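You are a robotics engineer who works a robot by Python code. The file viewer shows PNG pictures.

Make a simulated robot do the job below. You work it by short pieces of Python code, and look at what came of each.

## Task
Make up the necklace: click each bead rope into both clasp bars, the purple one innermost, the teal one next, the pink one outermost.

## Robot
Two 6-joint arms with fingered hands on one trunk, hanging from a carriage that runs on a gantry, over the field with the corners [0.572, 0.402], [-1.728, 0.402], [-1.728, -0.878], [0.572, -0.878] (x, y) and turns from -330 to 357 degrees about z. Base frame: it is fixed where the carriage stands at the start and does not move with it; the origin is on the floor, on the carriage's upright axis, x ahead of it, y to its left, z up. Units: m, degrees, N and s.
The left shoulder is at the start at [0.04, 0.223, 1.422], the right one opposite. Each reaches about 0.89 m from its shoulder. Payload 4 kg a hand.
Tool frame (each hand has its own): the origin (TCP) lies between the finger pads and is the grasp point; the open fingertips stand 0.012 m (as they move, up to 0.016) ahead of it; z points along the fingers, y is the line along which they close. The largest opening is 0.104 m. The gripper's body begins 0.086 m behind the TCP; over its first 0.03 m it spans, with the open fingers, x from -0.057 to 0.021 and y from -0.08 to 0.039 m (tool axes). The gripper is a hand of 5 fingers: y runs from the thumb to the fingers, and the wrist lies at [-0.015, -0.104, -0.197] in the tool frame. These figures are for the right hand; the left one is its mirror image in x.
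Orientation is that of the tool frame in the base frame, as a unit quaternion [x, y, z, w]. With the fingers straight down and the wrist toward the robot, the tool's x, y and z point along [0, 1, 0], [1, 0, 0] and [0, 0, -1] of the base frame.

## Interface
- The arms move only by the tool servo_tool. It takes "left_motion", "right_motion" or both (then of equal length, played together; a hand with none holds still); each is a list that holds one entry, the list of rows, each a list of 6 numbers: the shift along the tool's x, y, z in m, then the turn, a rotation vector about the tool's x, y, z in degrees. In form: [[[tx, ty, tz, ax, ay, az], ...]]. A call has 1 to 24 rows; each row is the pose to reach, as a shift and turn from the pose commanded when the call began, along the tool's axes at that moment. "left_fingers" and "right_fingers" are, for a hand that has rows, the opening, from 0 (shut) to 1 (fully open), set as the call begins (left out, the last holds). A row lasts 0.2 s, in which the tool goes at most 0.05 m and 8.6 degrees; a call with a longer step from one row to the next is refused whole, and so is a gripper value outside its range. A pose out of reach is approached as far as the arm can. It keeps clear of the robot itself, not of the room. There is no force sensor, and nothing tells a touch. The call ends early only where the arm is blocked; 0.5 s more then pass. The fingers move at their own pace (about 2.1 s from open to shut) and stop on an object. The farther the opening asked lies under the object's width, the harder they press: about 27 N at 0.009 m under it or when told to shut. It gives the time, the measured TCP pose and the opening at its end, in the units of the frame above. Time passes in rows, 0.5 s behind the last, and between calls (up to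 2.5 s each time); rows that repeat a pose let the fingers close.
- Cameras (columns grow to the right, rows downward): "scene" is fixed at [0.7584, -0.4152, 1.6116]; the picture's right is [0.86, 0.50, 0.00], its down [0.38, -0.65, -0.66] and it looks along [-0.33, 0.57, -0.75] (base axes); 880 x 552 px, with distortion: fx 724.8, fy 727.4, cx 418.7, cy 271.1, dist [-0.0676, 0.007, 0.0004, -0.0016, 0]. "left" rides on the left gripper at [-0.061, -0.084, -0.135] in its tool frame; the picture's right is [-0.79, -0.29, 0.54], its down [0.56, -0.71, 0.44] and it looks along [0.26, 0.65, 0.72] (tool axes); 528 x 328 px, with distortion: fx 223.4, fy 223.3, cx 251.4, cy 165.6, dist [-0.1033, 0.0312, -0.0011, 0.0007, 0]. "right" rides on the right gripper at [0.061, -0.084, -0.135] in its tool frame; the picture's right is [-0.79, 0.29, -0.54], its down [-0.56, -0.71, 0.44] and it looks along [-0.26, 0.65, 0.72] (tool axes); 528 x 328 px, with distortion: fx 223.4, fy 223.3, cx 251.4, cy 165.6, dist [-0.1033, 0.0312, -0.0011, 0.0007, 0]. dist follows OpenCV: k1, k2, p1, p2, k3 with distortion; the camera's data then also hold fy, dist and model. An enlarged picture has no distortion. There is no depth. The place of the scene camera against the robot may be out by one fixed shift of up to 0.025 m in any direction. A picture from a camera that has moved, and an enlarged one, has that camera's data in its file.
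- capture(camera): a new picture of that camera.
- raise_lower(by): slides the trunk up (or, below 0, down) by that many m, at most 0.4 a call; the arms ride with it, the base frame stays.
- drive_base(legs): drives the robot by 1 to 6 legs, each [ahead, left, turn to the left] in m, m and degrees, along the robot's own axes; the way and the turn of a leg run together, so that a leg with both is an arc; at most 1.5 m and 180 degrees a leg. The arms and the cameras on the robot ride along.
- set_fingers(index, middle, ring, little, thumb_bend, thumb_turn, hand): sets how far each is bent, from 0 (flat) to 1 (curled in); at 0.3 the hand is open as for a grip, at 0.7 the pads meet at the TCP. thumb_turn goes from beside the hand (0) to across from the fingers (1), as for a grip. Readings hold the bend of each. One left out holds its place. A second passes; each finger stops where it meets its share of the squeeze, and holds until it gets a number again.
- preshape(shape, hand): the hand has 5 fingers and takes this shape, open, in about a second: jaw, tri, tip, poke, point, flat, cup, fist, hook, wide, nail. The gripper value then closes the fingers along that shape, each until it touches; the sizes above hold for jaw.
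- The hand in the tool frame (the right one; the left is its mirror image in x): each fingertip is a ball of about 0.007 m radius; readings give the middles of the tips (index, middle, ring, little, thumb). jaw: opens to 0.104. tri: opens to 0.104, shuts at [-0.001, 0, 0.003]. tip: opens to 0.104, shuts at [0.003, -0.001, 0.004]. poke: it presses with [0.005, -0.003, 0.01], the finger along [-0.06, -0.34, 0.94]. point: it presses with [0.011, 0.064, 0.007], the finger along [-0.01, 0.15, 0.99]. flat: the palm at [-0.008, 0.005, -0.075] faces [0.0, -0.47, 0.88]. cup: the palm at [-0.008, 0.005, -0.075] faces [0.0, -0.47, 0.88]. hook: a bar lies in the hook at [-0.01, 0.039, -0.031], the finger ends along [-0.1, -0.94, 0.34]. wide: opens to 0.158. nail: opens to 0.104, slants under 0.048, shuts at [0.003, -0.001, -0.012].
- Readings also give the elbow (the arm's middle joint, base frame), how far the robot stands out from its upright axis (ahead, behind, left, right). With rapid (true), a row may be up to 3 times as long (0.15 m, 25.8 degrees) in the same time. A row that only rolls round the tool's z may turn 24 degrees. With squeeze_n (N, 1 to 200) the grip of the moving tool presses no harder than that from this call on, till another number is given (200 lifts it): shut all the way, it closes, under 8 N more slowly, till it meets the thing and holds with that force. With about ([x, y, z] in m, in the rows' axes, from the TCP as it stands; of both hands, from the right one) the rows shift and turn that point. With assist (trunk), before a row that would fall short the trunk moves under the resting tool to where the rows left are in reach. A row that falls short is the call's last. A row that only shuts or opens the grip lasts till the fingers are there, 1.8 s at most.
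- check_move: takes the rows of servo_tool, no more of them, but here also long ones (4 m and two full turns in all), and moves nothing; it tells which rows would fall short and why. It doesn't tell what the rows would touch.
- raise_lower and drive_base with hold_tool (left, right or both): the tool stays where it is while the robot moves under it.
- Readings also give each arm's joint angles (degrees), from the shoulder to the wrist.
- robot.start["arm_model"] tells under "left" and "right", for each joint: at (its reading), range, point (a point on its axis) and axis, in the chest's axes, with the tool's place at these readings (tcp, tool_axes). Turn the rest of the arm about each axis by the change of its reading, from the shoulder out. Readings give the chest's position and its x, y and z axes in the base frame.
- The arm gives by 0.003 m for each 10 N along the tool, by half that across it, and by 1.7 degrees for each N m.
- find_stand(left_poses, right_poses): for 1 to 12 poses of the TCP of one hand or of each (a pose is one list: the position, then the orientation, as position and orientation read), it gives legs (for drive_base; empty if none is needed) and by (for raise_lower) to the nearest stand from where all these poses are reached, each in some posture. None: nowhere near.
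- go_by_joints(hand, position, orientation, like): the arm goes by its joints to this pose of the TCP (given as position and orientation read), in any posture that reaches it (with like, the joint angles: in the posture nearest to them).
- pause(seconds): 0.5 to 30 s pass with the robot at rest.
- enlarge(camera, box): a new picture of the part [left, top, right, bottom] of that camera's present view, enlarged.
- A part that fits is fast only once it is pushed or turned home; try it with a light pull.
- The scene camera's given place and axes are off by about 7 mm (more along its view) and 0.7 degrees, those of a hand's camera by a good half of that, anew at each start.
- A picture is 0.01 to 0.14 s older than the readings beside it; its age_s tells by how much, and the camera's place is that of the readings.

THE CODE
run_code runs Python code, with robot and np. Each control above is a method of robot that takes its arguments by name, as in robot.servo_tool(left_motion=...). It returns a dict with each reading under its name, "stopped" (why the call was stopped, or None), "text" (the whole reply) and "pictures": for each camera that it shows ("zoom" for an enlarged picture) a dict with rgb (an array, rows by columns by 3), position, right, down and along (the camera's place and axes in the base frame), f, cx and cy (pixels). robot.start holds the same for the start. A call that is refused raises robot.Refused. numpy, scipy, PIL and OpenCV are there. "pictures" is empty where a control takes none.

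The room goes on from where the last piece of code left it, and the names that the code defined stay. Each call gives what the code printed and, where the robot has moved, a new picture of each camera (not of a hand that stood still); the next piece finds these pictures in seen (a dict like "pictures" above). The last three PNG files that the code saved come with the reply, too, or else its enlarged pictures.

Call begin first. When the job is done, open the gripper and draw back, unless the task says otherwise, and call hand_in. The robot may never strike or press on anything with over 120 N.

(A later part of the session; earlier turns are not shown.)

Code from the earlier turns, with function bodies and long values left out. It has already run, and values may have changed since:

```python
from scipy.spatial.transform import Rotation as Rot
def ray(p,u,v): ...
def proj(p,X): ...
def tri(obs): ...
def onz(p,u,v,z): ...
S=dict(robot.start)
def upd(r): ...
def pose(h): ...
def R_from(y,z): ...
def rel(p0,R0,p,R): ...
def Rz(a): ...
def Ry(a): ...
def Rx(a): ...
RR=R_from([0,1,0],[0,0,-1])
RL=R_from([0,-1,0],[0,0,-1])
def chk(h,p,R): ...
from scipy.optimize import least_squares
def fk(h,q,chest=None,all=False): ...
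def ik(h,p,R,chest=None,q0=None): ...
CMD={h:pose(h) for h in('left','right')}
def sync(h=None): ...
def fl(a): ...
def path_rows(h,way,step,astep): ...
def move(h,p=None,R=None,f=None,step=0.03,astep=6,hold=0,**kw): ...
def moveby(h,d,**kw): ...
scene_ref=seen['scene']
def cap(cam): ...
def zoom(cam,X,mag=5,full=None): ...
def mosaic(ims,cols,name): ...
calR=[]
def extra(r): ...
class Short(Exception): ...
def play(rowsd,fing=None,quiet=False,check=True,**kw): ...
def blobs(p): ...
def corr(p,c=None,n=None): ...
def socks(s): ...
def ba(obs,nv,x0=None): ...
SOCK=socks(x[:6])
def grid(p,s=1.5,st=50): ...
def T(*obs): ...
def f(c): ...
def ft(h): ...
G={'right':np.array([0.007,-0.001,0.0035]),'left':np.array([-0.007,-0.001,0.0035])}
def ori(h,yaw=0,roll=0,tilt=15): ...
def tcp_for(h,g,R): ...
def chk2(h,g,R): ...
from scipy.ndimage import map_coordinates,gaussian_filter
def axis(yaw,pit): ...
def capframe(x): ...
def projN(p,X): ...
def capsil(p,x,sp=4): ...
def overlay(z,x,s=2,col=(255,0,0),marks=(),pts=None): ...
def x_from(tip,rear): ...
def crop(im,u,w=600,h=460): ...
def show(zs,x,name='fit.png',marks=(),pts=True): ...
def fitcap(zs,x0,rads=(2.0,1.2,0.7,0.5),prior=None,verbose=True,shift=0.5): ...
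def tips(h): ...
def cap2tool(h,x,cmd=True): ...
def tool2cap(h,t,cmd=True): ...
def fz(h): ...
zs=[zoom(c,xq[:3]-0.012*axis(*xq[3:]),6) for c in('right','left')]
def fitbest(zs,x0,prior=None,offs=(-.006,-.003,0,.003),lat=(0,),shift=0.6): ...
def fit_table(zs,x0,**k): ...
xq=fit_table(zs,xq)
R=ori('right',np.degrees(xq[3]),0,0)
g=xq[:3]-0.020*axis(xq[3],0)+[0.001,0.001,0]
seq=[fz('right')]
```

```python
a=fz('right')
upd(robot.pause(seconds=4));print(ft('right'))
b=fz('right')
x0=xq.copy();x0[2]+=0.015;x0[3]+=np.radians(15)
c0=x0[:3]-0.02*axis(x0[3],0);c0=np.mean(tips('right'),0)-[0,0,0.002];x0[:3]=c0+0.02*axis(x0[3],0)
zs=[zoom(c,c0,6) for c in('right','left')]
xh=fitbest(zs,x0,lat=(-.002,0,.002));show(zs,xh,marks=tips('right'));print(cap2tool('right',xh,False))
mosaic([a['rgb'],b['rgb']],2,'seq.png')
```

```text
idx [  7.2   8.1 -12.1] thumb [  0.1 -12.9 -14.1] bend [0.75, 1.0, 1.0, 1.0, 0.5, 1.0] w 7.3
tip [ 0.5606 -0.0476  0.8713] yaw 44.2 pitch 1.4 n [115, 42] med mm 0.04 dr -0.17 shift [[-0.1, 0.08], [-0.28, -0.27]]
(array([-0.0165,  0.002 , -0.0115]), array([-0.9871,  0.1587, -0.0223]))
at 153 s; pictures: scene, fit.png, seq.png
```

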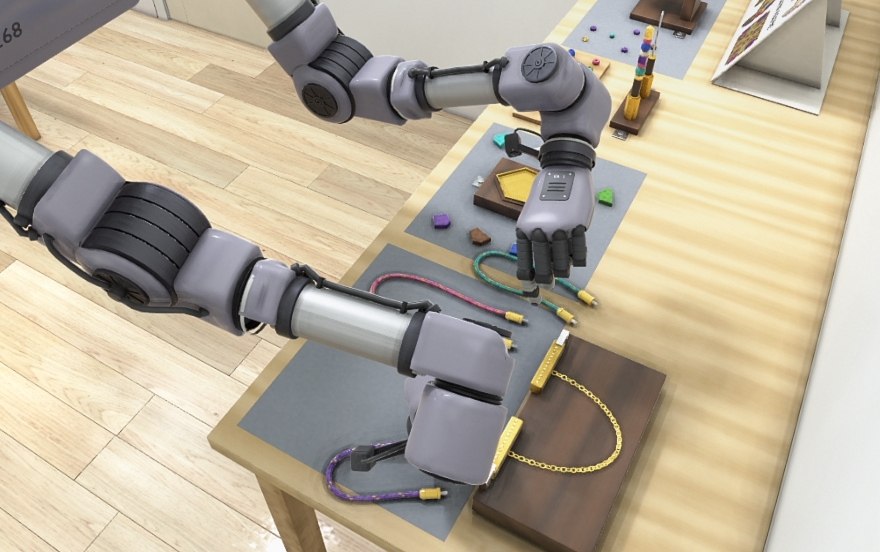

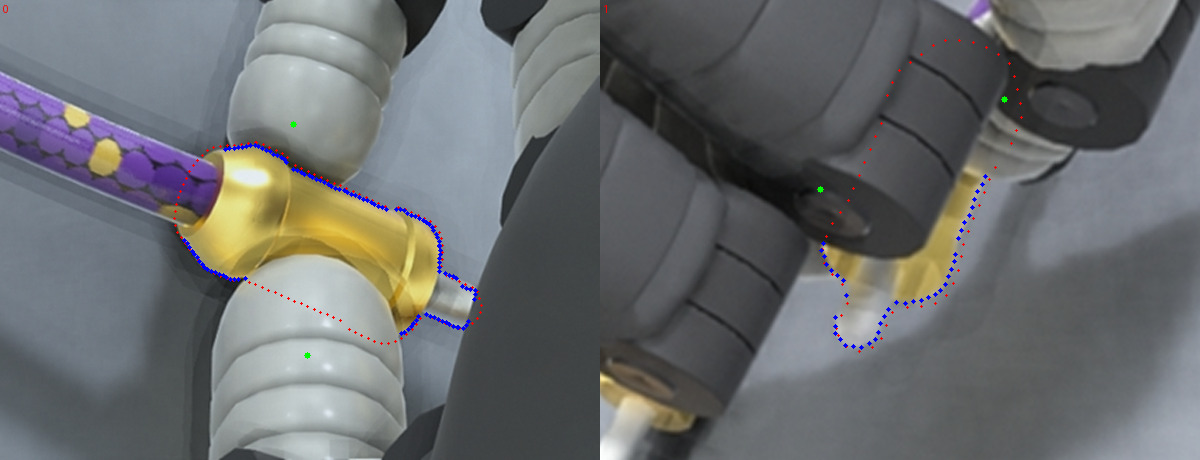

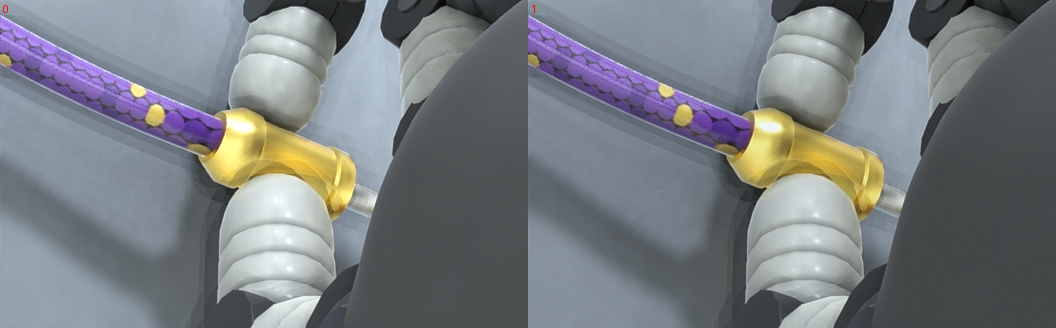

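```python
held=cap2tool('right',xh,False)
def hand_for(h,held,tip,roll,yaw=0,pitch=0):
    # orientation that puts the cap's axis along +x (then yaw, pitch), rolled about it
    R0=RR if h=='right' else RL;a=R0.apply(held[1]);y0=np.degrees(np.arctan2(a[1],a[0]));p0=np.degrees(np.arcsin(a[2]))
    R=Rz(yaw)*Ry(-pitch)*Rx(roll if h=='right' else -roll)*Ry(p0)*Rz(-y0)*R0
    return np.array(tip)-R.apply(held[0]),R
def chkp(h,p,R):
    p0,R0=CMD[h]
    t=robot.check_move(**{h+'_motion':[[fl(rel(p0,R0,p,R))]]})['text'].split('\n')[0]
    return t[:200],ik(h,p,R)
for roll in (0,20,30,40):
    for dx in (-0.02,0.008):
        print(roll,dx,chkp('right',*hand_for('right',held,SOCK[2]+[dx,0,0],roll)))
for roll in (0,20):
    poses=[fl(np.r_[p,R.as_quat()]) for p,R in [hand_for('right',held,SOCK[2]+[dx,0,0],roll) for dx in (-.03,.01)]+[CMD['right']]]
    print(robot.find_stand(right_poses=poses)['text'])
```

```text
0 -0.02 ("right hand would fall short: row 1 (row 1: the arm would meet the robot's body; short by 0.025 m and 8.0 degrees; another posture of the arm reaches the last pose; with assist the robot looks for a pl", (array([ 43.5, -23. ,   0. ,  47.1,  17.9, -78.9, -67.6]), 0.065))
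0 0.008 ('every row is in reach', (array([ 55. , -21. ,   0. ,  27. ,  23.1, -69.7, -70.1]), 0.0))
20 -0.02 ('every row is in reach', (array([ 41.1, -15.7,   0. ,  49. ,  43.7, -77.7, -75.2]), 0.0))
20 0.008 ('every row is in reach', (array([ 56.3, -13.8,   0. ,  21.1,  50.8, -68.2, -84.8]), 0.0))
30 -0.02 ('every row is in reach', (array([ 42.3, -12. ,   0. ,  43.5,  57.9, -76.2, -81.7]), 0.0))
30 0.008 ('right hand would fall short: row 1 (row 1: the arm is stretched; short by 0.088 m and 33.0 degrees; the last pose is in reach with the trunk moved by -0.15 m; with assist the robot looks for a place f', (array([ 55. , -10.9,   0. ,  20.1,  63.2, -69.2, -91.6]), 0.664))
40 -0.02 ('every row is in reach', (array([ 51.3,  -8.4,   0. ,  21.2,  75. , -74. , -97.3]), 0.037))
40 0.008 ('right hand would fall short: row 1 (row 1: the arm is stretched; short by 0.108 m and 44.0 degrees; the last pose is in reach with the trunk moved by -0.05 m; with assist the robot looks for a place f', (array([ 52.5,  -8.6,   0. ,  21.1,  74.1, -70.9, -96.5]), 1.642))
legs: [[0.075, 0.075, 0.0], [0.0, 0.0, 15.0]]
by: 0.0
legs: [[0.15, 0.0, 0.0], [0.0, 0.0, 15.0]]
by: 0.0
at 153 s; pictures: scene
```

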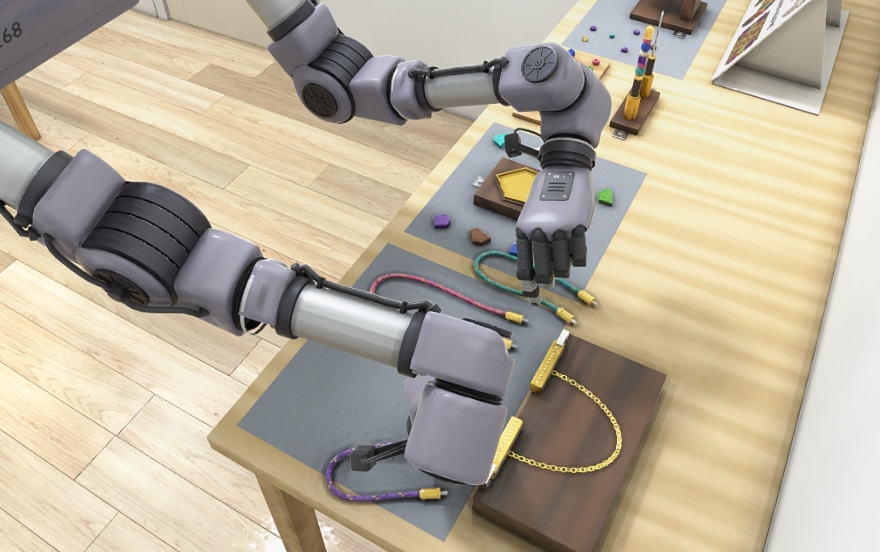

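```python
sr=dict(scene_ref);sr['cam']='scene';sr=corr(sr)
print('bead stand',onz(sr,632,116,0.865),onz(sr,645,100,0.865),'top',tri([(sr,650,30),(corr(calR[4][0]),243,27)]))
print('gems',[onz(sr,u,v,0.855).round(3) for u,v in[(520,249),(480,236),(441,220),(606,197)]],'teal loop',[onz(sr,u,v,0.853).round(3) for u,v in[(475,265),(490,253),(520,260),(550,276)]],'pink loop',[onz(sr,u,v,0.853).round(3) for u,v in[(372,292),(395,275),(390,312)]])
moveby('right',[0,0,0.016],step=0.008)
move('left',[0.60,0.19,0.96],ori('left',0,25,20))
r=upd(robot.drive_base(legs=[[0.06,0.07,0]],hold_tool='both'));print(r['text'])
```

```text
bead stand [0.5594 0.6382 0.865 ] [0.5647 0.6946 0.865 ] top (array([0.5539, 0.6425, 1.0224]), [0.0005, 0.0005])
gems [array([0.517, 0.271, 0.855]), array([0.456, 0.266, 0.855]), array([0.392, 0.268, 0.855]), array([0.587, 0.434, 0.855])] teal loop [array([0.474, 0.214, 0.853]), array([0.483, 0.245, 0.853]), array([0.525, 0.253, 0.853]), array([0.574, 0.246, 0.853])] pink loop [array([0.375, 0.102, 0.853]), array([0.387, 0.144, 0.853]), array([0.414, 0.085, 0.853])]
right at [ 0.5482 -0.0583  0.8769] err mm [-2.3 -0.2  0.7] deg [ 0.25 -0.04  0.05] w 0.0074
left at [0.6009 0.19   0.9613] err mm [0.9 0.  1.3] deg [-0.07 -0.21 -0.15] w 0.0271
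clock: 156.9
left_position: [0.6011, 0.1896, 0.9608]
left_orientation: [0.961, 0.037, 0.171, 0.213]
left_width: 0.0271
left_shape: fingers
left_bend: [0.6, 0.93, 0.95, 0.96, 0.6, 0.96]
left_fingertips: [[-0.0075, 0.0209, 0.0043], [0.0094, -0.0042, -0.0475], [0.0259, -0.0063, -0.0549], [0.0417, -0.0089, -0.0617], [-0.0063, -0.0218, 0.0028]]
left_joint angles: [24.1, 12.1, 0.0, 90.4, 72.1, -85.8, -80.7]
left_elbow: [0.2318, 0.327, 1.0366]
right_position: [0.5487, -0.0585, 0.8765]
right_orientation: [-0.301, 0.954, 0.002, 0.0]
right_width: 0.0068
right_shape: nail
right_bend: [0.75, 1.0, 1.0, 1.0, 0.5, 1.0]
right_fingertips: [[0.0072, 0.0081, -0.0121], [-0.0102, -0.0028, -0.0577], [-0.0271, -0.0056, -0.0638], [-0.0431, -0.0085, -0.07], [0.0013, -0.0122, -0.0133]]
right_joint angles: [39.0, -11.6, 0.0, 59.7, 26.4, -114.6, -108.4]
right_elbow: [0.3029, -0.1213, 1.0882]
trunk travel left (down, up): [-0.585, 0.215]
robot x, y, heading: [0.0256, 0.032, 0.1]
stands out: [0.646, 0.094, 0.382, 0.289]
chest position: [0.0267, 0.031, 1.3315]
chest axes: [[1.0, 0.0, 0.0], [0.0, 1.0, 0.0], [0.0, 0.0, 1.0]]
cut short: leg 1
at 157 s; pictures: scene, right, left
```

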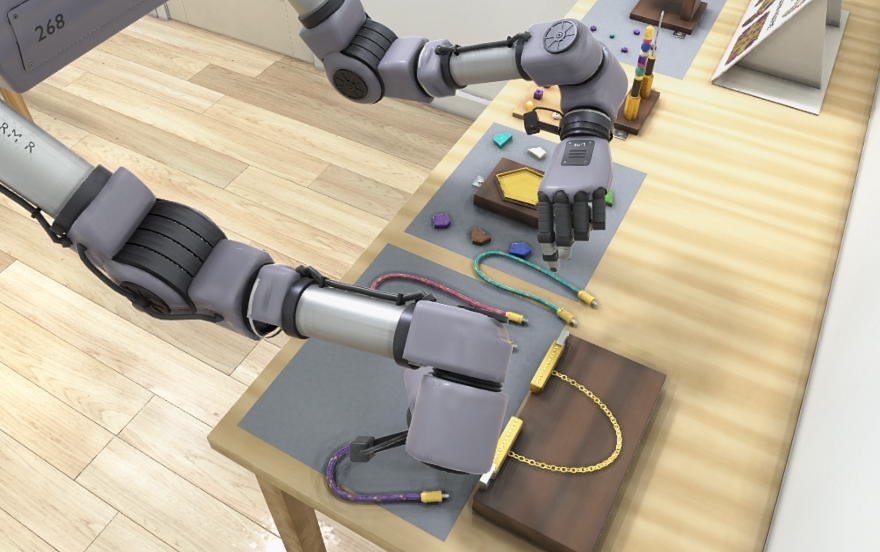

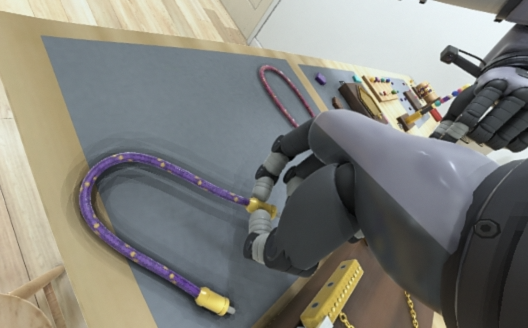

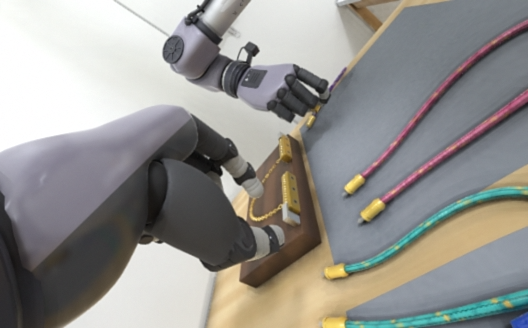

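```python
sync()
for dx in (-0.03,0.008): print(chkp('right',*hand_for('right',held,SOCK[2]+[dx,0,0],15)))
p,R=hand_for('right',held,SOCK[2]+[-0.03,0,0],15)
move('right',p,R,step=0.012,astep=4,hold=1);print(ft('right'))
x0=tool2cap('right',held,False);c0=x0[:3]-0.012*axis(*x0[3:])
zs=[zoom(c,c0,6) for c in('right','left','scene')]
xh=fitbest(zs,x0,offs=(0,));show(zs,xh,marks=tips('right'));print(cap2tool('right',xh,False))
```

```text
('every row is in reach', (array([ 31. , -16.6,   0. ,  67.9,  35.9, -86.8, -70.5]), 0.0))
('every row is in reach', (array([ 40.2, -14.6,   0. ,  52.9,  39.2, -81.2, -73.3]), 0.0))
Traceback (most recent call last):
  File "code36", line 5, in <module>
    move('right',p,R,step=0.012,astep=4,hold=1);print(ft('right'))
    ~~~~^^^^^^^^^^^^^^^^^^^^^^^^^^^^^^^^^^^^^^^
  File "code6", line 38, in move
    return play({h:rows},None if f is None else {h:f},**kw)
  File "code12", line 18, in play
    if 'fall short' in t: raise Short(t)
                          ^^^^^^^^^^^^^^
Short: right hand would fall short: row 12, 13 (row 12: the arm would meet the robot's body; short by 0.004 m and 1.0 degrees; another posture of the arm reaches the last pose; with assist the robot looks for a place from which the rows are in reach)
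right fingertips at the last pose, as now bent (base frame): [[0.574, 0.068, 0.89], [0.59, 0.043, 0.929], [0.607, 0.037, 0.935], [0.622, 0.03, 0.939], [0.577, 0.047, 0.885]]
at 157 s; pictures: scene
```

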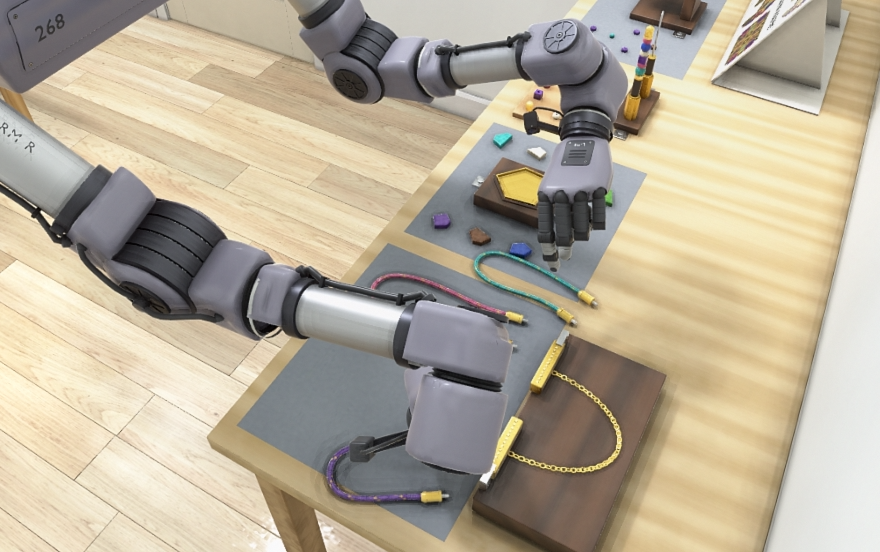

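```python
p,R=hand_for('right',held,SOCK[2]+[-0.03,-0.04,0],15)
move('right',p,R,step=0.012,astep=4,hold=1);print(ft('right'))
r=upd(robot.drive_base(legs=[[0.0,0.045,0]],hold_tool='both'));print(extra(r),S['chest position'],S['right_joint angles'],S['left_joint angles']);sync()
p,R=hand_for('right',held,SOCK[2]+[-0.03,0,0],15)
move('right',p,R,step=0.012,astep=4,hold=1);print(ft('right'))
x0=tool2cap('right',held,False);c0=x0[:3]-0.012*axis(*x0[3:])
zs=[zoom(c,c0,6) for c in('right','left','scene')]
xh=fitbest(zs,x0,offs=(0,));show(zs,xh,marks=tips('right'));print(cap2tool('right',xh,False))
```

```text
right at [0.5796 0.0227 0.8756] err mm [ 0.4  1.  -1. ] deg [-0.25  0.21 -0.02] w 0.0065
idx [  7.2   8.1 -12.1] thumb [  1.3 -12.2 -13.3] bend [0.75, 1.0, 1.0, 1.0, 0.5, 1.0] w 6.5
[] [0.0287, 0.0783, 1.3319] [29.7, -6.8, 0.0, 72.7, 44.9, -91.9, -71.0] [23.8, 5.2, 0.0, 91.9, 65.1, -86.4, -79.5]
right at [0.5794 0.0588 0.877 ] err mm [ 0.2 -2.9  0.4] deg [-0.26 -0.04  0.06] w 0.0051
idx [  7.    8.4 -11.2] thumb [  1.3 -12.2 -13.3] bend [0.75, 1.0, 1.0, 1.0, 0.5, 1.0] w 5.1
tip [0.5963 0.06   0.8862] yaw 5.8 pitch 4.9 n [113, 37, 0] med mm 0.07 dr -0.14 shift [[-0.52, 0.03], [-0.47, 0.07], [0.0, 0.0]]
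(array([-0.0159,  0.0061, -0.009 ]), array([-0.9589,  0.2726, -0.0783]))
at 163 s; pictures: scene, right, fit.png
```

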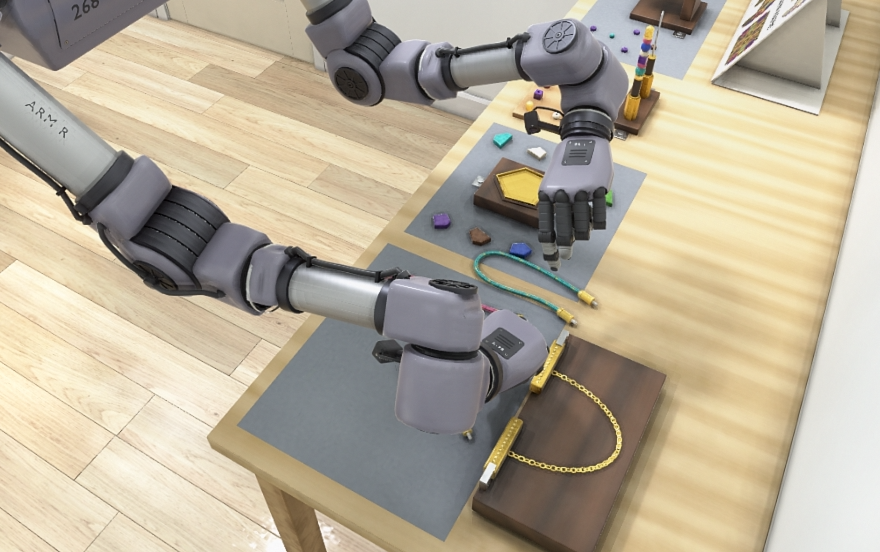

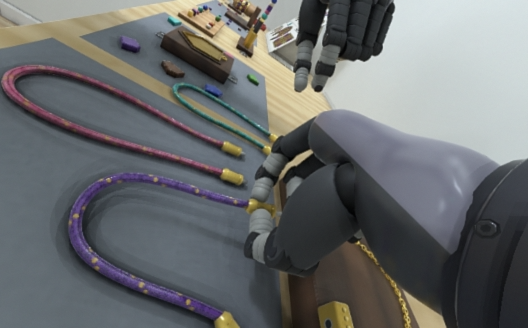

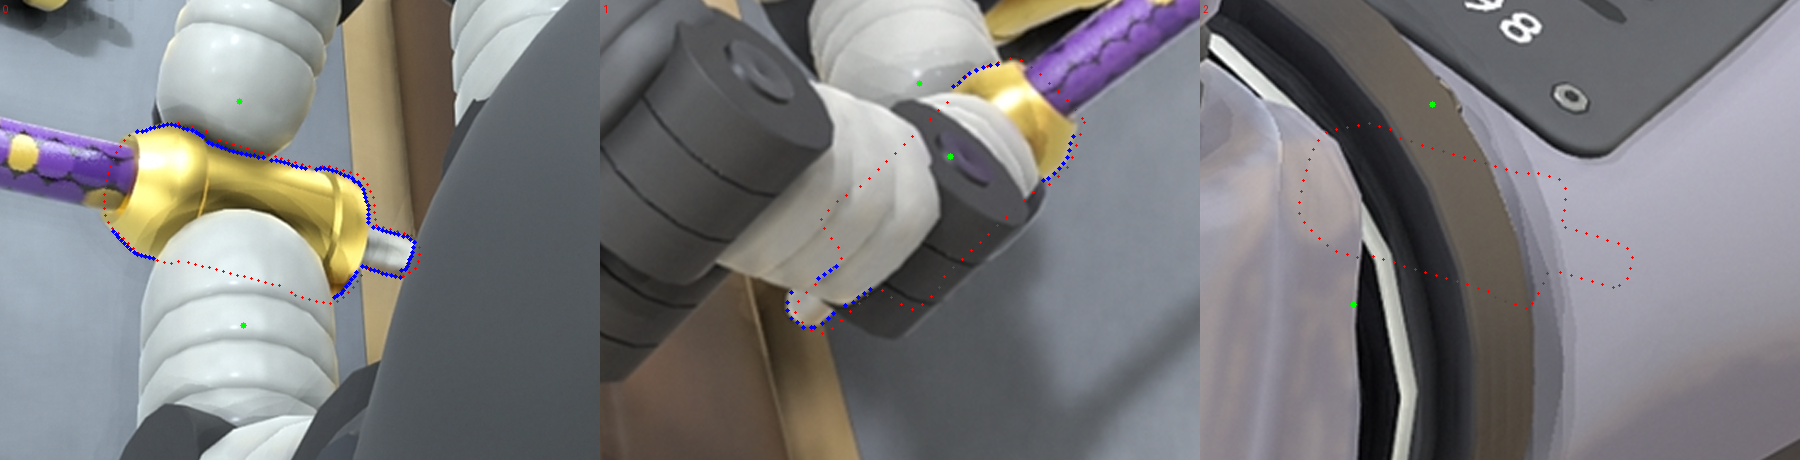

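```python
held=cap2tool('right',xh,False)
CAMT={'left':np.array([-0.061,-0.084,-0.135]),'right':np.array([0.061,-0.084,-0.135])}
for c,y,ro,t in [([0.58,0.32,0.99],0,40,15),([0.57,0.32,0.99],5,40,20),([0.58,0.32,0.99],10,40,10),([0.57,0.30,0.98],10,45,15)]:
    R=ori('left',y,ro,t);p=np.array(c)-R.apply(CAMT['left']);q=chkp('left',p,R);print(p,q,fk('left',q[1][0],all=True)[2][3:].round(3).tolist())
```

```text
[0.6739 0.182  0.9562] ('every row is in reach', (array([ 43.4,   7.5,   0. ,  50.9,  83. , -83.6, -95.7]), 0.0)) [[0.325, 0.345, 1.105], [0.425, 0.356, 1.082], [0.637, 0.387, 1.038], [0.649, 0.334, 1.027]]
[0.6846 0.197  0.9628] ('every row is in reach', (array([ 36.8,   8.8,   0. ,  62.9,  83.1, -75.4, -92.1]), 0.0)) [[0.296, 0.352, 1.078], [0.398, 0.364, 1.065], [0.614, 0.394, 1.042], [0.633, 0.344, 1.031]]
[0.6871 0.1937 0.9503] ('every row is in reach', (array([ 42.2,   8.1,   0. ,  52.1,  82.2, -78.2, -90.4]), 0.0)) [[0.319, 0.348, 1.1], [0.42, 0.36, 1.078], [0.632, 0.394, 1.034], [0.649, 0.343, 1.022]]
[0.6868 0.178  0.9584] ('every row is in reach', (array([ 37.2,   7.5,   0. ,  59.1,  86.7, -72.9, -91.6]), 0.0)) [[0.299, 0.345, 1.078], [0.4, 0.355, 1.06], [0.614, 0.379, 1.022], [0.635, 0.329, 1.015]]
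at 163 s; pictures: scene
```

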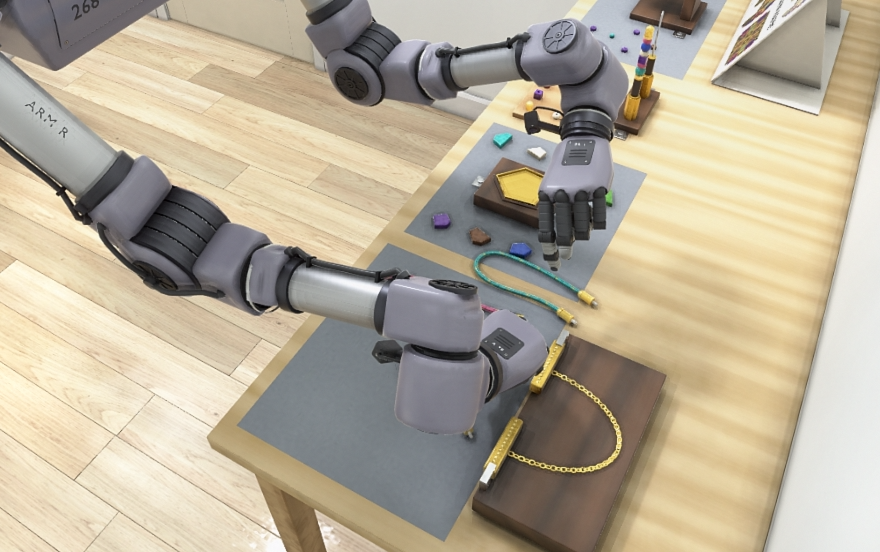

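```python
R=ori('left',10,45,15);p=np.array([0.57,0.30,0.98])-R.apply(CAMT['left'])
move('left',p,R,hold=1)
p,R=hand_for('right',held,SOCK[2]+[-0.012,0.001,0],15)
move('right',p,R,step=0.005,astep=2,hold=1);print(ft('right'))
x0=tool2cap('right',held,False);c0=x0[:3]-0.005*axis(*x0[3:])
zs=[zoom(c,c0,6) for c in('right','left')]
xh=fitbest(zs,x0,offs=(0,));show(zs,xh,marks=SOCK);print(cap2tool('right',xh,False))
mosaic([overlay(z,None,1.7,marks=SOCK) for z in zs],2,'seq.png')
```

```text
left at [0.6873 0.1748 0.9584] err mm [ 0.5 -3.2  0. ] deg [-0.07  0.09 -0.12] w 0.0271
right at [0.596  0.0589 0.8788] err mm [-0.4 -0.8 -0.7] deg [-0.18  0.19  0.11] w 0.0051
idx [  6.9   7.9 -11.6] thumb [  1.3 -11.9 -12.2] bend [0.75, 1.0, 1.0, 1.0, 0.5, 1.0] w 5.1
tip [0.6145 0.0559 0.8885] yaw -1.4 pitch 3.0 n [100, 69] med mm 0.06 dr -0.17 shift [[-0.57, -0.02], [-0.39, 0.02]]
(array([-0.0171,  0.0044, -0.0116]), array([-0.9555,  0.2604, -0.1388]))
at 166 s; pictures: scene, right, left, fit.png, seq.png
```

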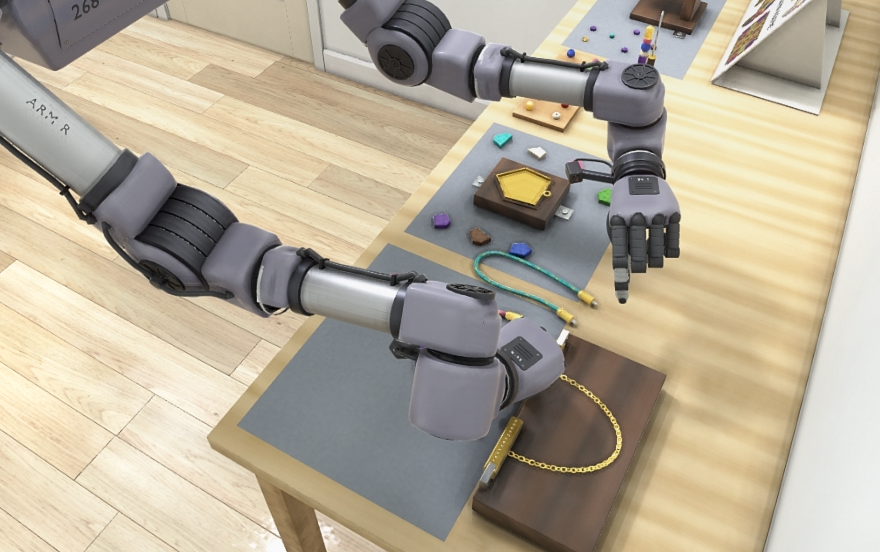

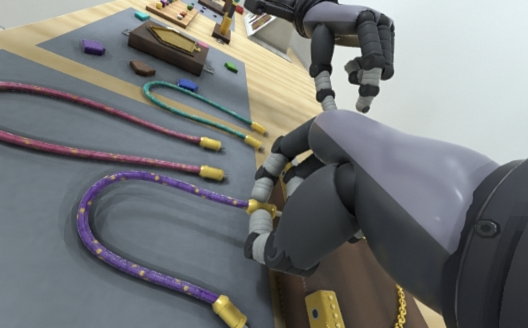

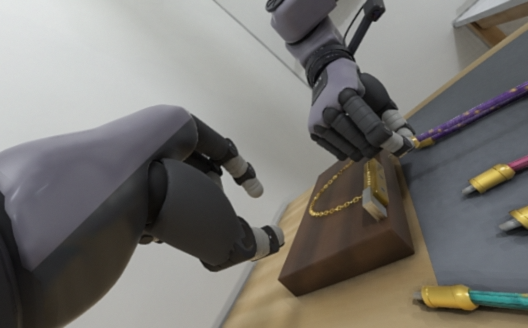

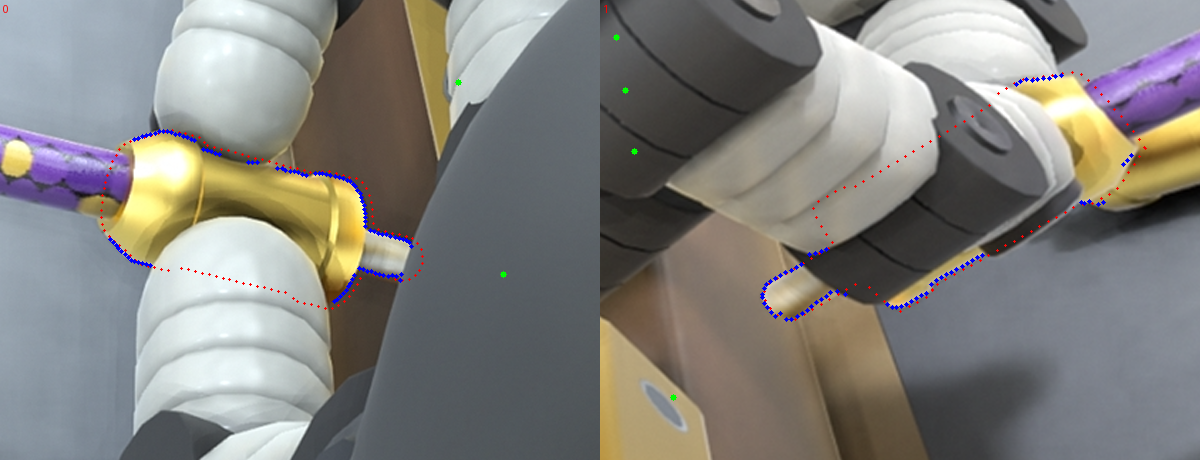

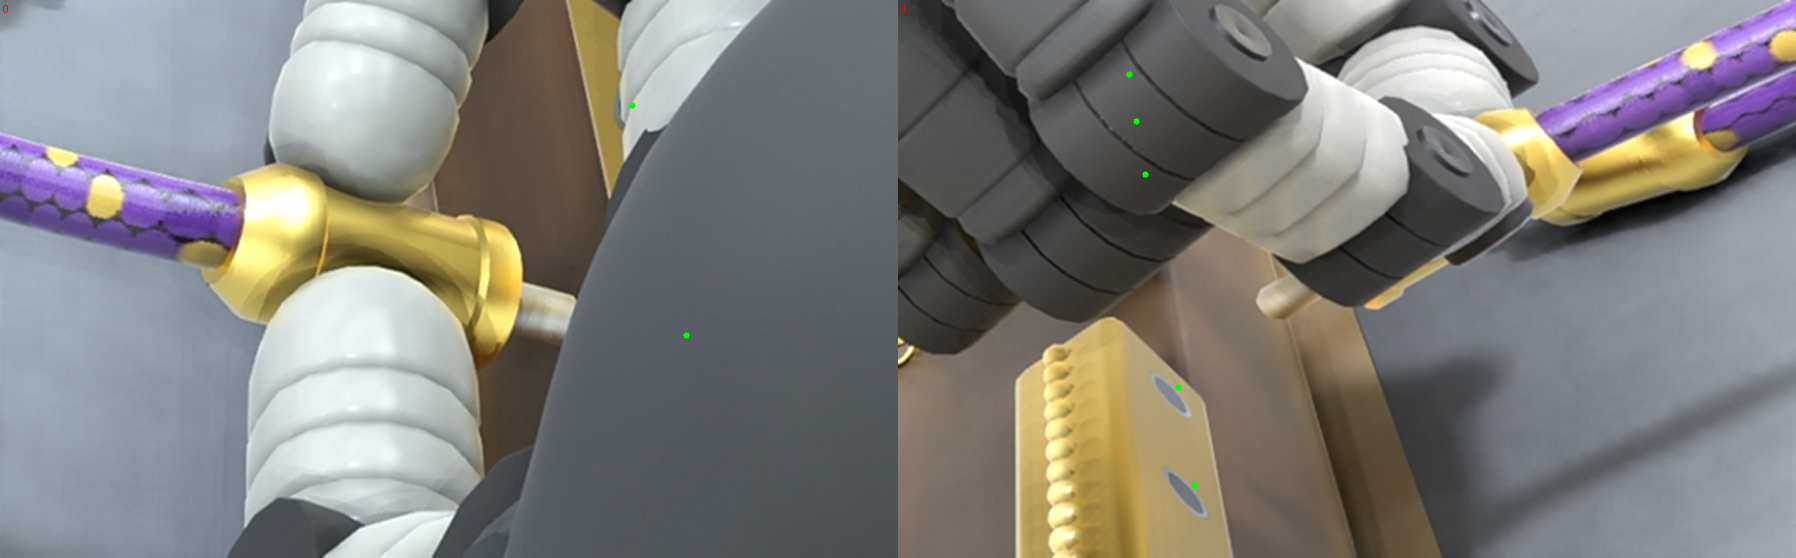

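```python
_corr=corr
def corr(p,c=None,n=None): return _corr(p,c,p.get('n') if n is None else n)
def sockdet(z,k,rad=3.0):
    # fit the socket's ring template near its predicted place; returns pixel and score
    p=corr(z);im=z['rgb'].astype(float);g=gaussian_filter(im,(0.7,0.7,0))
    th=np.linspace(0,2*np.pi,40,endpoint=False)
    def ring(r): return projN(p,SOCK[k]+np.c_[0*th,np.cos(th),np.sin(th)]*r/1000)
    c=projN(p,SOCK[k][None])[0];sc=p['f']/((SOCK[k]-p['position'])@p['along'])/1000
    H,W=im.shape[:2]
    if not(8<c[0]<W-8 and 8<c[1]<H-8): return None
    gold=np.clip((g[...,0]-g[...,2])/(g[...,0]+15),0,.5)*2
    Ri,Ro=ring(2.7)-c,ring(4.3)-c
    def score(D):
        P1=(c+D)[:,None,:]+Ri[None];P2=(c+D)[:,None,:]+Ro[None]
        a=map_coordinates(gold,[P1[...,1],P1[...,0]],order=1,mode='nearest');b=map_coordinates(gold,[P2[...,1],P2[...,0]],order=1,mode='nearest')
        return (b-a).mean(1)
    K=int(rad*sc);D=np.array([(i,j) for i in range(-K,K+1) for j in range(-K,K+1)],float);s=score(D)
    m=s>s.max()-0.02;d=D[m].mean(0)
    # refine with the edge at r=3.5
    Ri,Ro=ring(3.15)-c,ring(3.85)-c
    D=d+np.array([(i,j) for i in np.arange(-4,4.1,.25) for j in np.arange(-4,4.1,.25)]);s2=score(D);d=D[s2>s2.max()-0.004].mean(0)
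    return c+d,float(s.max())
def register(cam,main,ks,full,thr=0.55,verbose=True):
    ob=[]
    for k in ks:
        u=proj(corr(full),SOCK[k])
        if not(3<u[0]<525 and 3<u[1]<325): continue
        z=main;c=proj(corr(z),SOCK[k])
        if not(35<c[0]<z['rgb'].shape[1]-35 and 35<c[1]<z['rgb'].shape[0]-35): z=zoom(cam,SOCK[k],6,corr(full))
        d=sockdet(z,k)
        if d is not None and d[1]>thr: ob.append((z,k,d[0],d[1]))
    def f(n):
        return np.r_[np.concatenate([(proj(corr(z,n=n),SOCK[k])-u)/1.0 for z,k,u,s in ob]) if ob else [],n/[.001,.001,.001,.002,.002,.002]]
    s=least_squares(f,np.zeros(6),x_scale=.001)
    main['n']=s.x
    if verbose: print(cam,'sockets',[(k,round(sc,2)) for z,k,u,sc in ob],'shift mm',(s.x[:3]*1000).round(1),'deg',np.degrees(s.x[3:]).round(2),'res',s.fun[:-6].round(1))
    return ob
def look(h,x0,k,cams=('right','left'),shift=0.15,offs=(0,),prior=None):
    c0=x0[:3]-0.005*axis(*x0[3:]);zs=[]
    for c in cams:
        f=cap(c);z=zoom(c,c0,6,corr(f))
        if c!='scene': register(c,z,range(6),f)
        zs.append(z)
    x=fitbest(zs,x0,offs=offs,shift=shift,prior=prior);show(zs,x,marks=SOCK)
    print('tip - socket mm',((x[:3]-SOCK[k])*1000).round(1),ft(h))
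    return x,zs
xh,zs=look('right',xh,2)
```

```text
right sockets [(0, 0.68), (3, 1.0)] shift mm [-0.1 -0.5 -0.6] deg [ 0.01  0.   -0.02] res [ 0.1  0.1 -0.1  0. ]
left sockets [(0, 0.62), (1, 0.58)] shift mm [-0.9 -0.2 -0. ] deg [-0.    0.01 -0.02] res [-0.1  0.1  0.3 -0.2]
tip [0.6137 0.0548 0.8884] yaw -1.6 pitch 3.1 n [95, 70] med mm 0.05 dr -0.17 shift [[-0.15, 0.02], [-0.13, -0.01]]
tip - socket mm [-12.3  -3.4   1.1] idx [  6.9   7.9 -11.6] thumb [  1.3 -11.9 -12.2] bend [0.75, 1.0, 1.0, 1.0, 0.5, 1.0] w 5.1
at 167 s; pictures: fit.png
```

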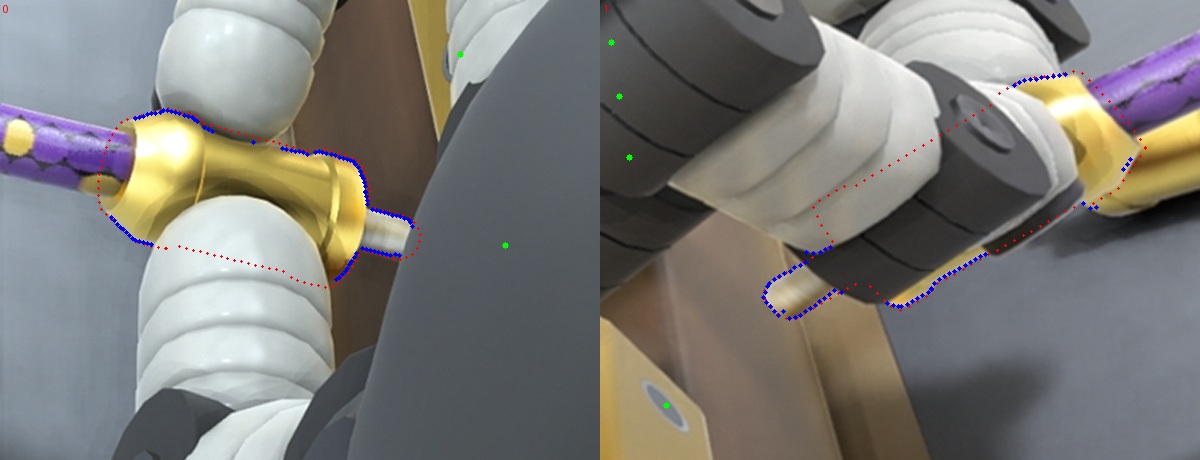

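```python
def correct(h,x,target,rot=1.0,yaw=-0.18,pitch=0,**kw):
    # rigid motion that takes the cap from x to the target tip and direction, applied to the commanded pose
    a=axis(x[3],x[4]);b=axis(np.radians(yaw),np.radians(pitch));v=np.cross(a,b)
    dR=Rot.from_rotvec(v/np.linalg.norm(v)*np.arccos(np.clip(a@b,-1,1))*rot) if np.linalg.norm(v)>1e-6 else Rot.identity()
    p,R=CMD[h];p2=np.array(target)+dR.apply(p-x[:3])
    kw.setdefault('step',0.003);kw.setdefault('astep',1.5);kw.setdefault('hold',1)
    move(h,p2,dR*R,**kw)
    return x_from(target,np.array(target)-dR.apply(a))
x0=correct('right',xh,SOCK[2]+[-0.003,0,0])
xh,zs=look('right',x0,2)
```

```text
right at [0.6058 0.0608 0.8795] err mm [ 0.7 -1.8  0.2] deg [-0.11 -0.32 -0.01] w 0.0051
right sockets [(1, 0.94), (3, 1.0)] shift mm [-0.4  0.1  0.1] deg [ 0.05 -0.   -0.06] res [ 0.5 -0.2 -0.4  0.1]
left sockets [(0, 0.62)] shift mm [-0.8 -0.2 -0. ] deg [-0.    0.01 -0.01] res [ 0.1 -0.1]
tip [0.6233 0.0581 0.8871] yaw -0.9 pitch 0.5 n [101, 57] med mm 0.07 dr -0.14 shift [[-0.19, 0.02], [-0.16, 0.01]]
tip - socket mm [-2.7 -0.  -0.2] idx [  6.9   7.9 -11.6] thumb [  1.3 -11.9 -12.2] bend [0.75, 1.0, 1.0, 1.0, 0.5, 1.0] w 5.1
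at 169 s; pictures: scene, right, fit.png
```

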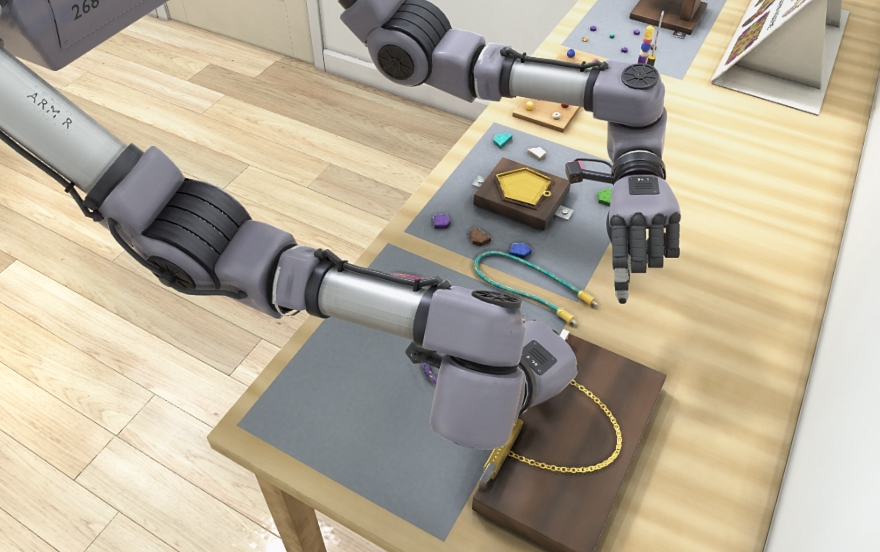

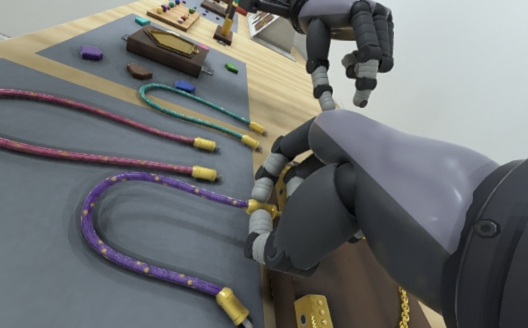

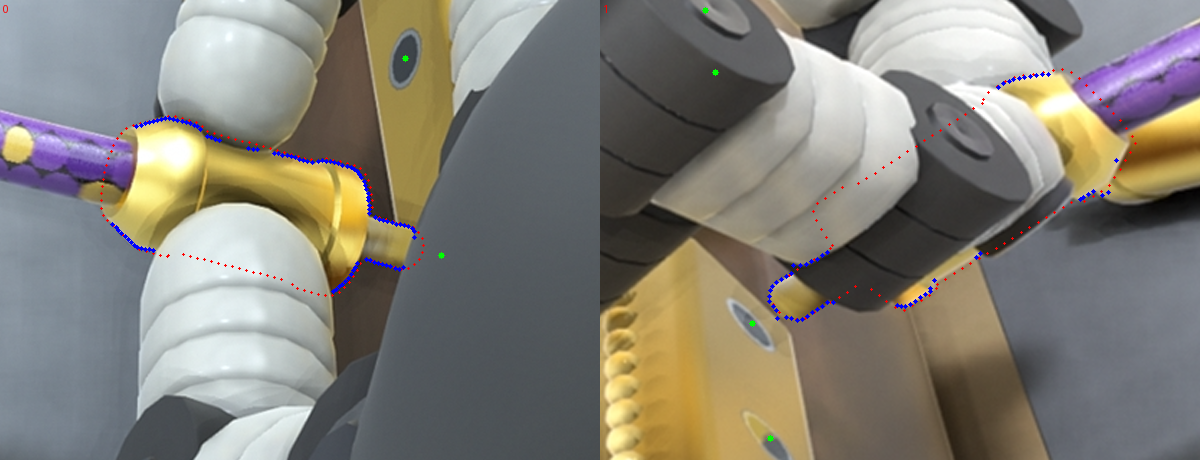

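```python
moveby('right',[0.0065,0,0.0001],step=0.0015,hold=1)
x0=xh.copy();x0[0]+=0.0065
xh,zs=look('right',x0,2)
```

```text
right at [0.6099 0.0623 0.8799] err mm [-1.7 -0.3  0.5] deg [-0.11 -0.32 -0.01] w 0.0055
right sockets [(1, 0.9), (2, 0.61), (3, 1.0)] shift mm [ 0.6 -0.1 -0.9] deg [-0.02  0.    0.01] res [-0.1  0.4 -0.  -0.1  0.1 -0.1]
left sockets [(0, 0.62)] shift mm [ 0.9  0.4 -0.2] deg [ 0.01 -0.02  0.01] res [-0.1  0.1]
tip [0.6276 0.0578 0.8876] yaw -0.7 pitch 0.7 n [113, 46] med mm 0.06 dr -0.12 shift [[0.08, 0.01], [0.06, -0.05]]
tip - socket mm [ 1.5 -0.4  0.3] idx [  6.9   7.9 -11.6] thumb [  1.3 -11.9 -12.2] bend [0.75, 1.0, 1.0, 1.0, 0.5, 1.0] w 5.5
at 172 s; pictures: scene, right, fit.png
```

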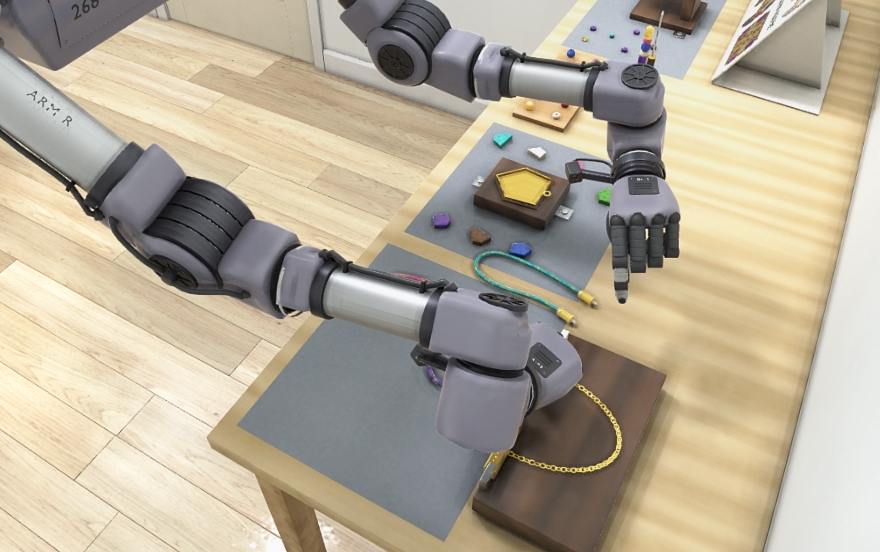

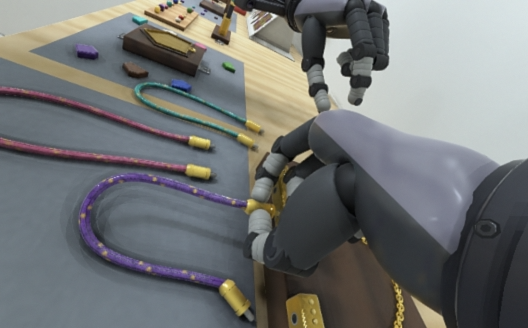

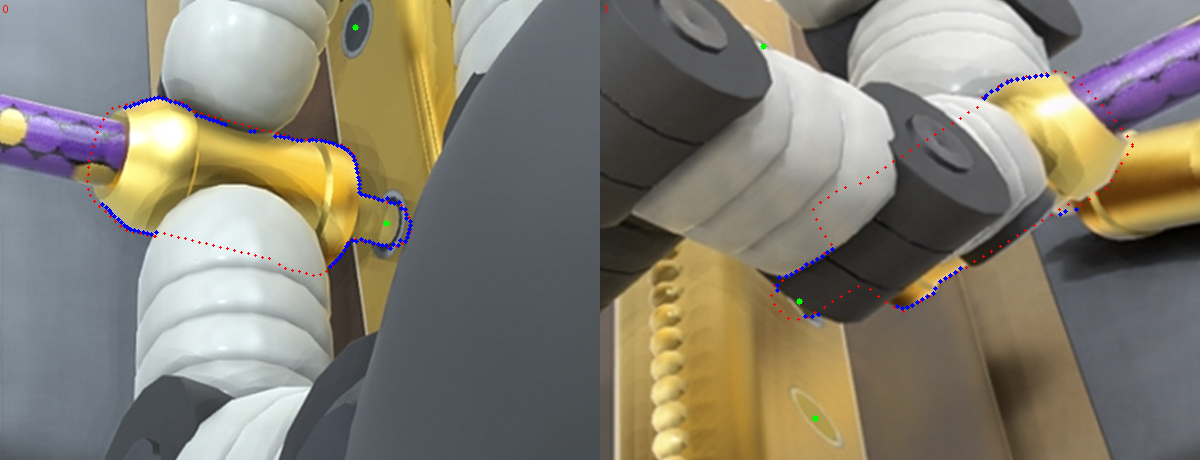

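```python
a=fz('right')
move('right',f=0,hold=4,squeeze_n=15);print(ft('right'))
b=fz('right')
moveby('right',[0.002,0,0],step=0.001,hold=1)
c=fz('right')
x0=xh.copy();x0[0]+=0.001
xh,zs=look('right',x0,2)
mosaic([a['rgb'],b['rgb'],c['rgb']],3,'seq.png')
```

```text
right at [0.6098 0.0618 0.8798] err mm [-1.8 -0.8  0.4] deg [-0.11 -0.32 -0.01] w 0.0048
idx [  6.4   6.5 -12.7] thumb [  0.  -10.2 -12.9] bend [0.75, 1.0, 1.0, 1.0, 0.5, 1.0] w 4.8
right at [0.6122 0.0607 0.8796] err mm [-1.4 -1.9  0.2] deg [-0.11 -0.32 -0.01] w 0.0048
right sockets [(1, 0.71), (2, 0.71), (3, 1.0)] shift mm [ 1.1 -0.8 -1. ] deg [ 0.    0.01 -0.04] res [-0.2  0.6  0.6 -0.4 -0.3 -0. ]
left sockets [(0, 0.64)] shift mm [ 1.   0.4 -0.2] deg [ 0.01 -0.02  0.01] res [-0.1  0.1]
tip [0.629  0.0579 0.8874] yaw 1.9 pitch 0.1 n [92, 43] med mm 0.06 dr -0.15 shift [[-0.02, 0.01], [-0.02, -0.01]]
tip - socket mm [ 3.  -0.2  0.2] idx [  6.4   6.5 -12.7] thumb [  0.  -10.2 -12.9] bend [0.75, 1.0, 1.0, 1.0, 0.5, 1.0] w 4.8
at 174 s; pictures: scene, fit.png, seq.png
```

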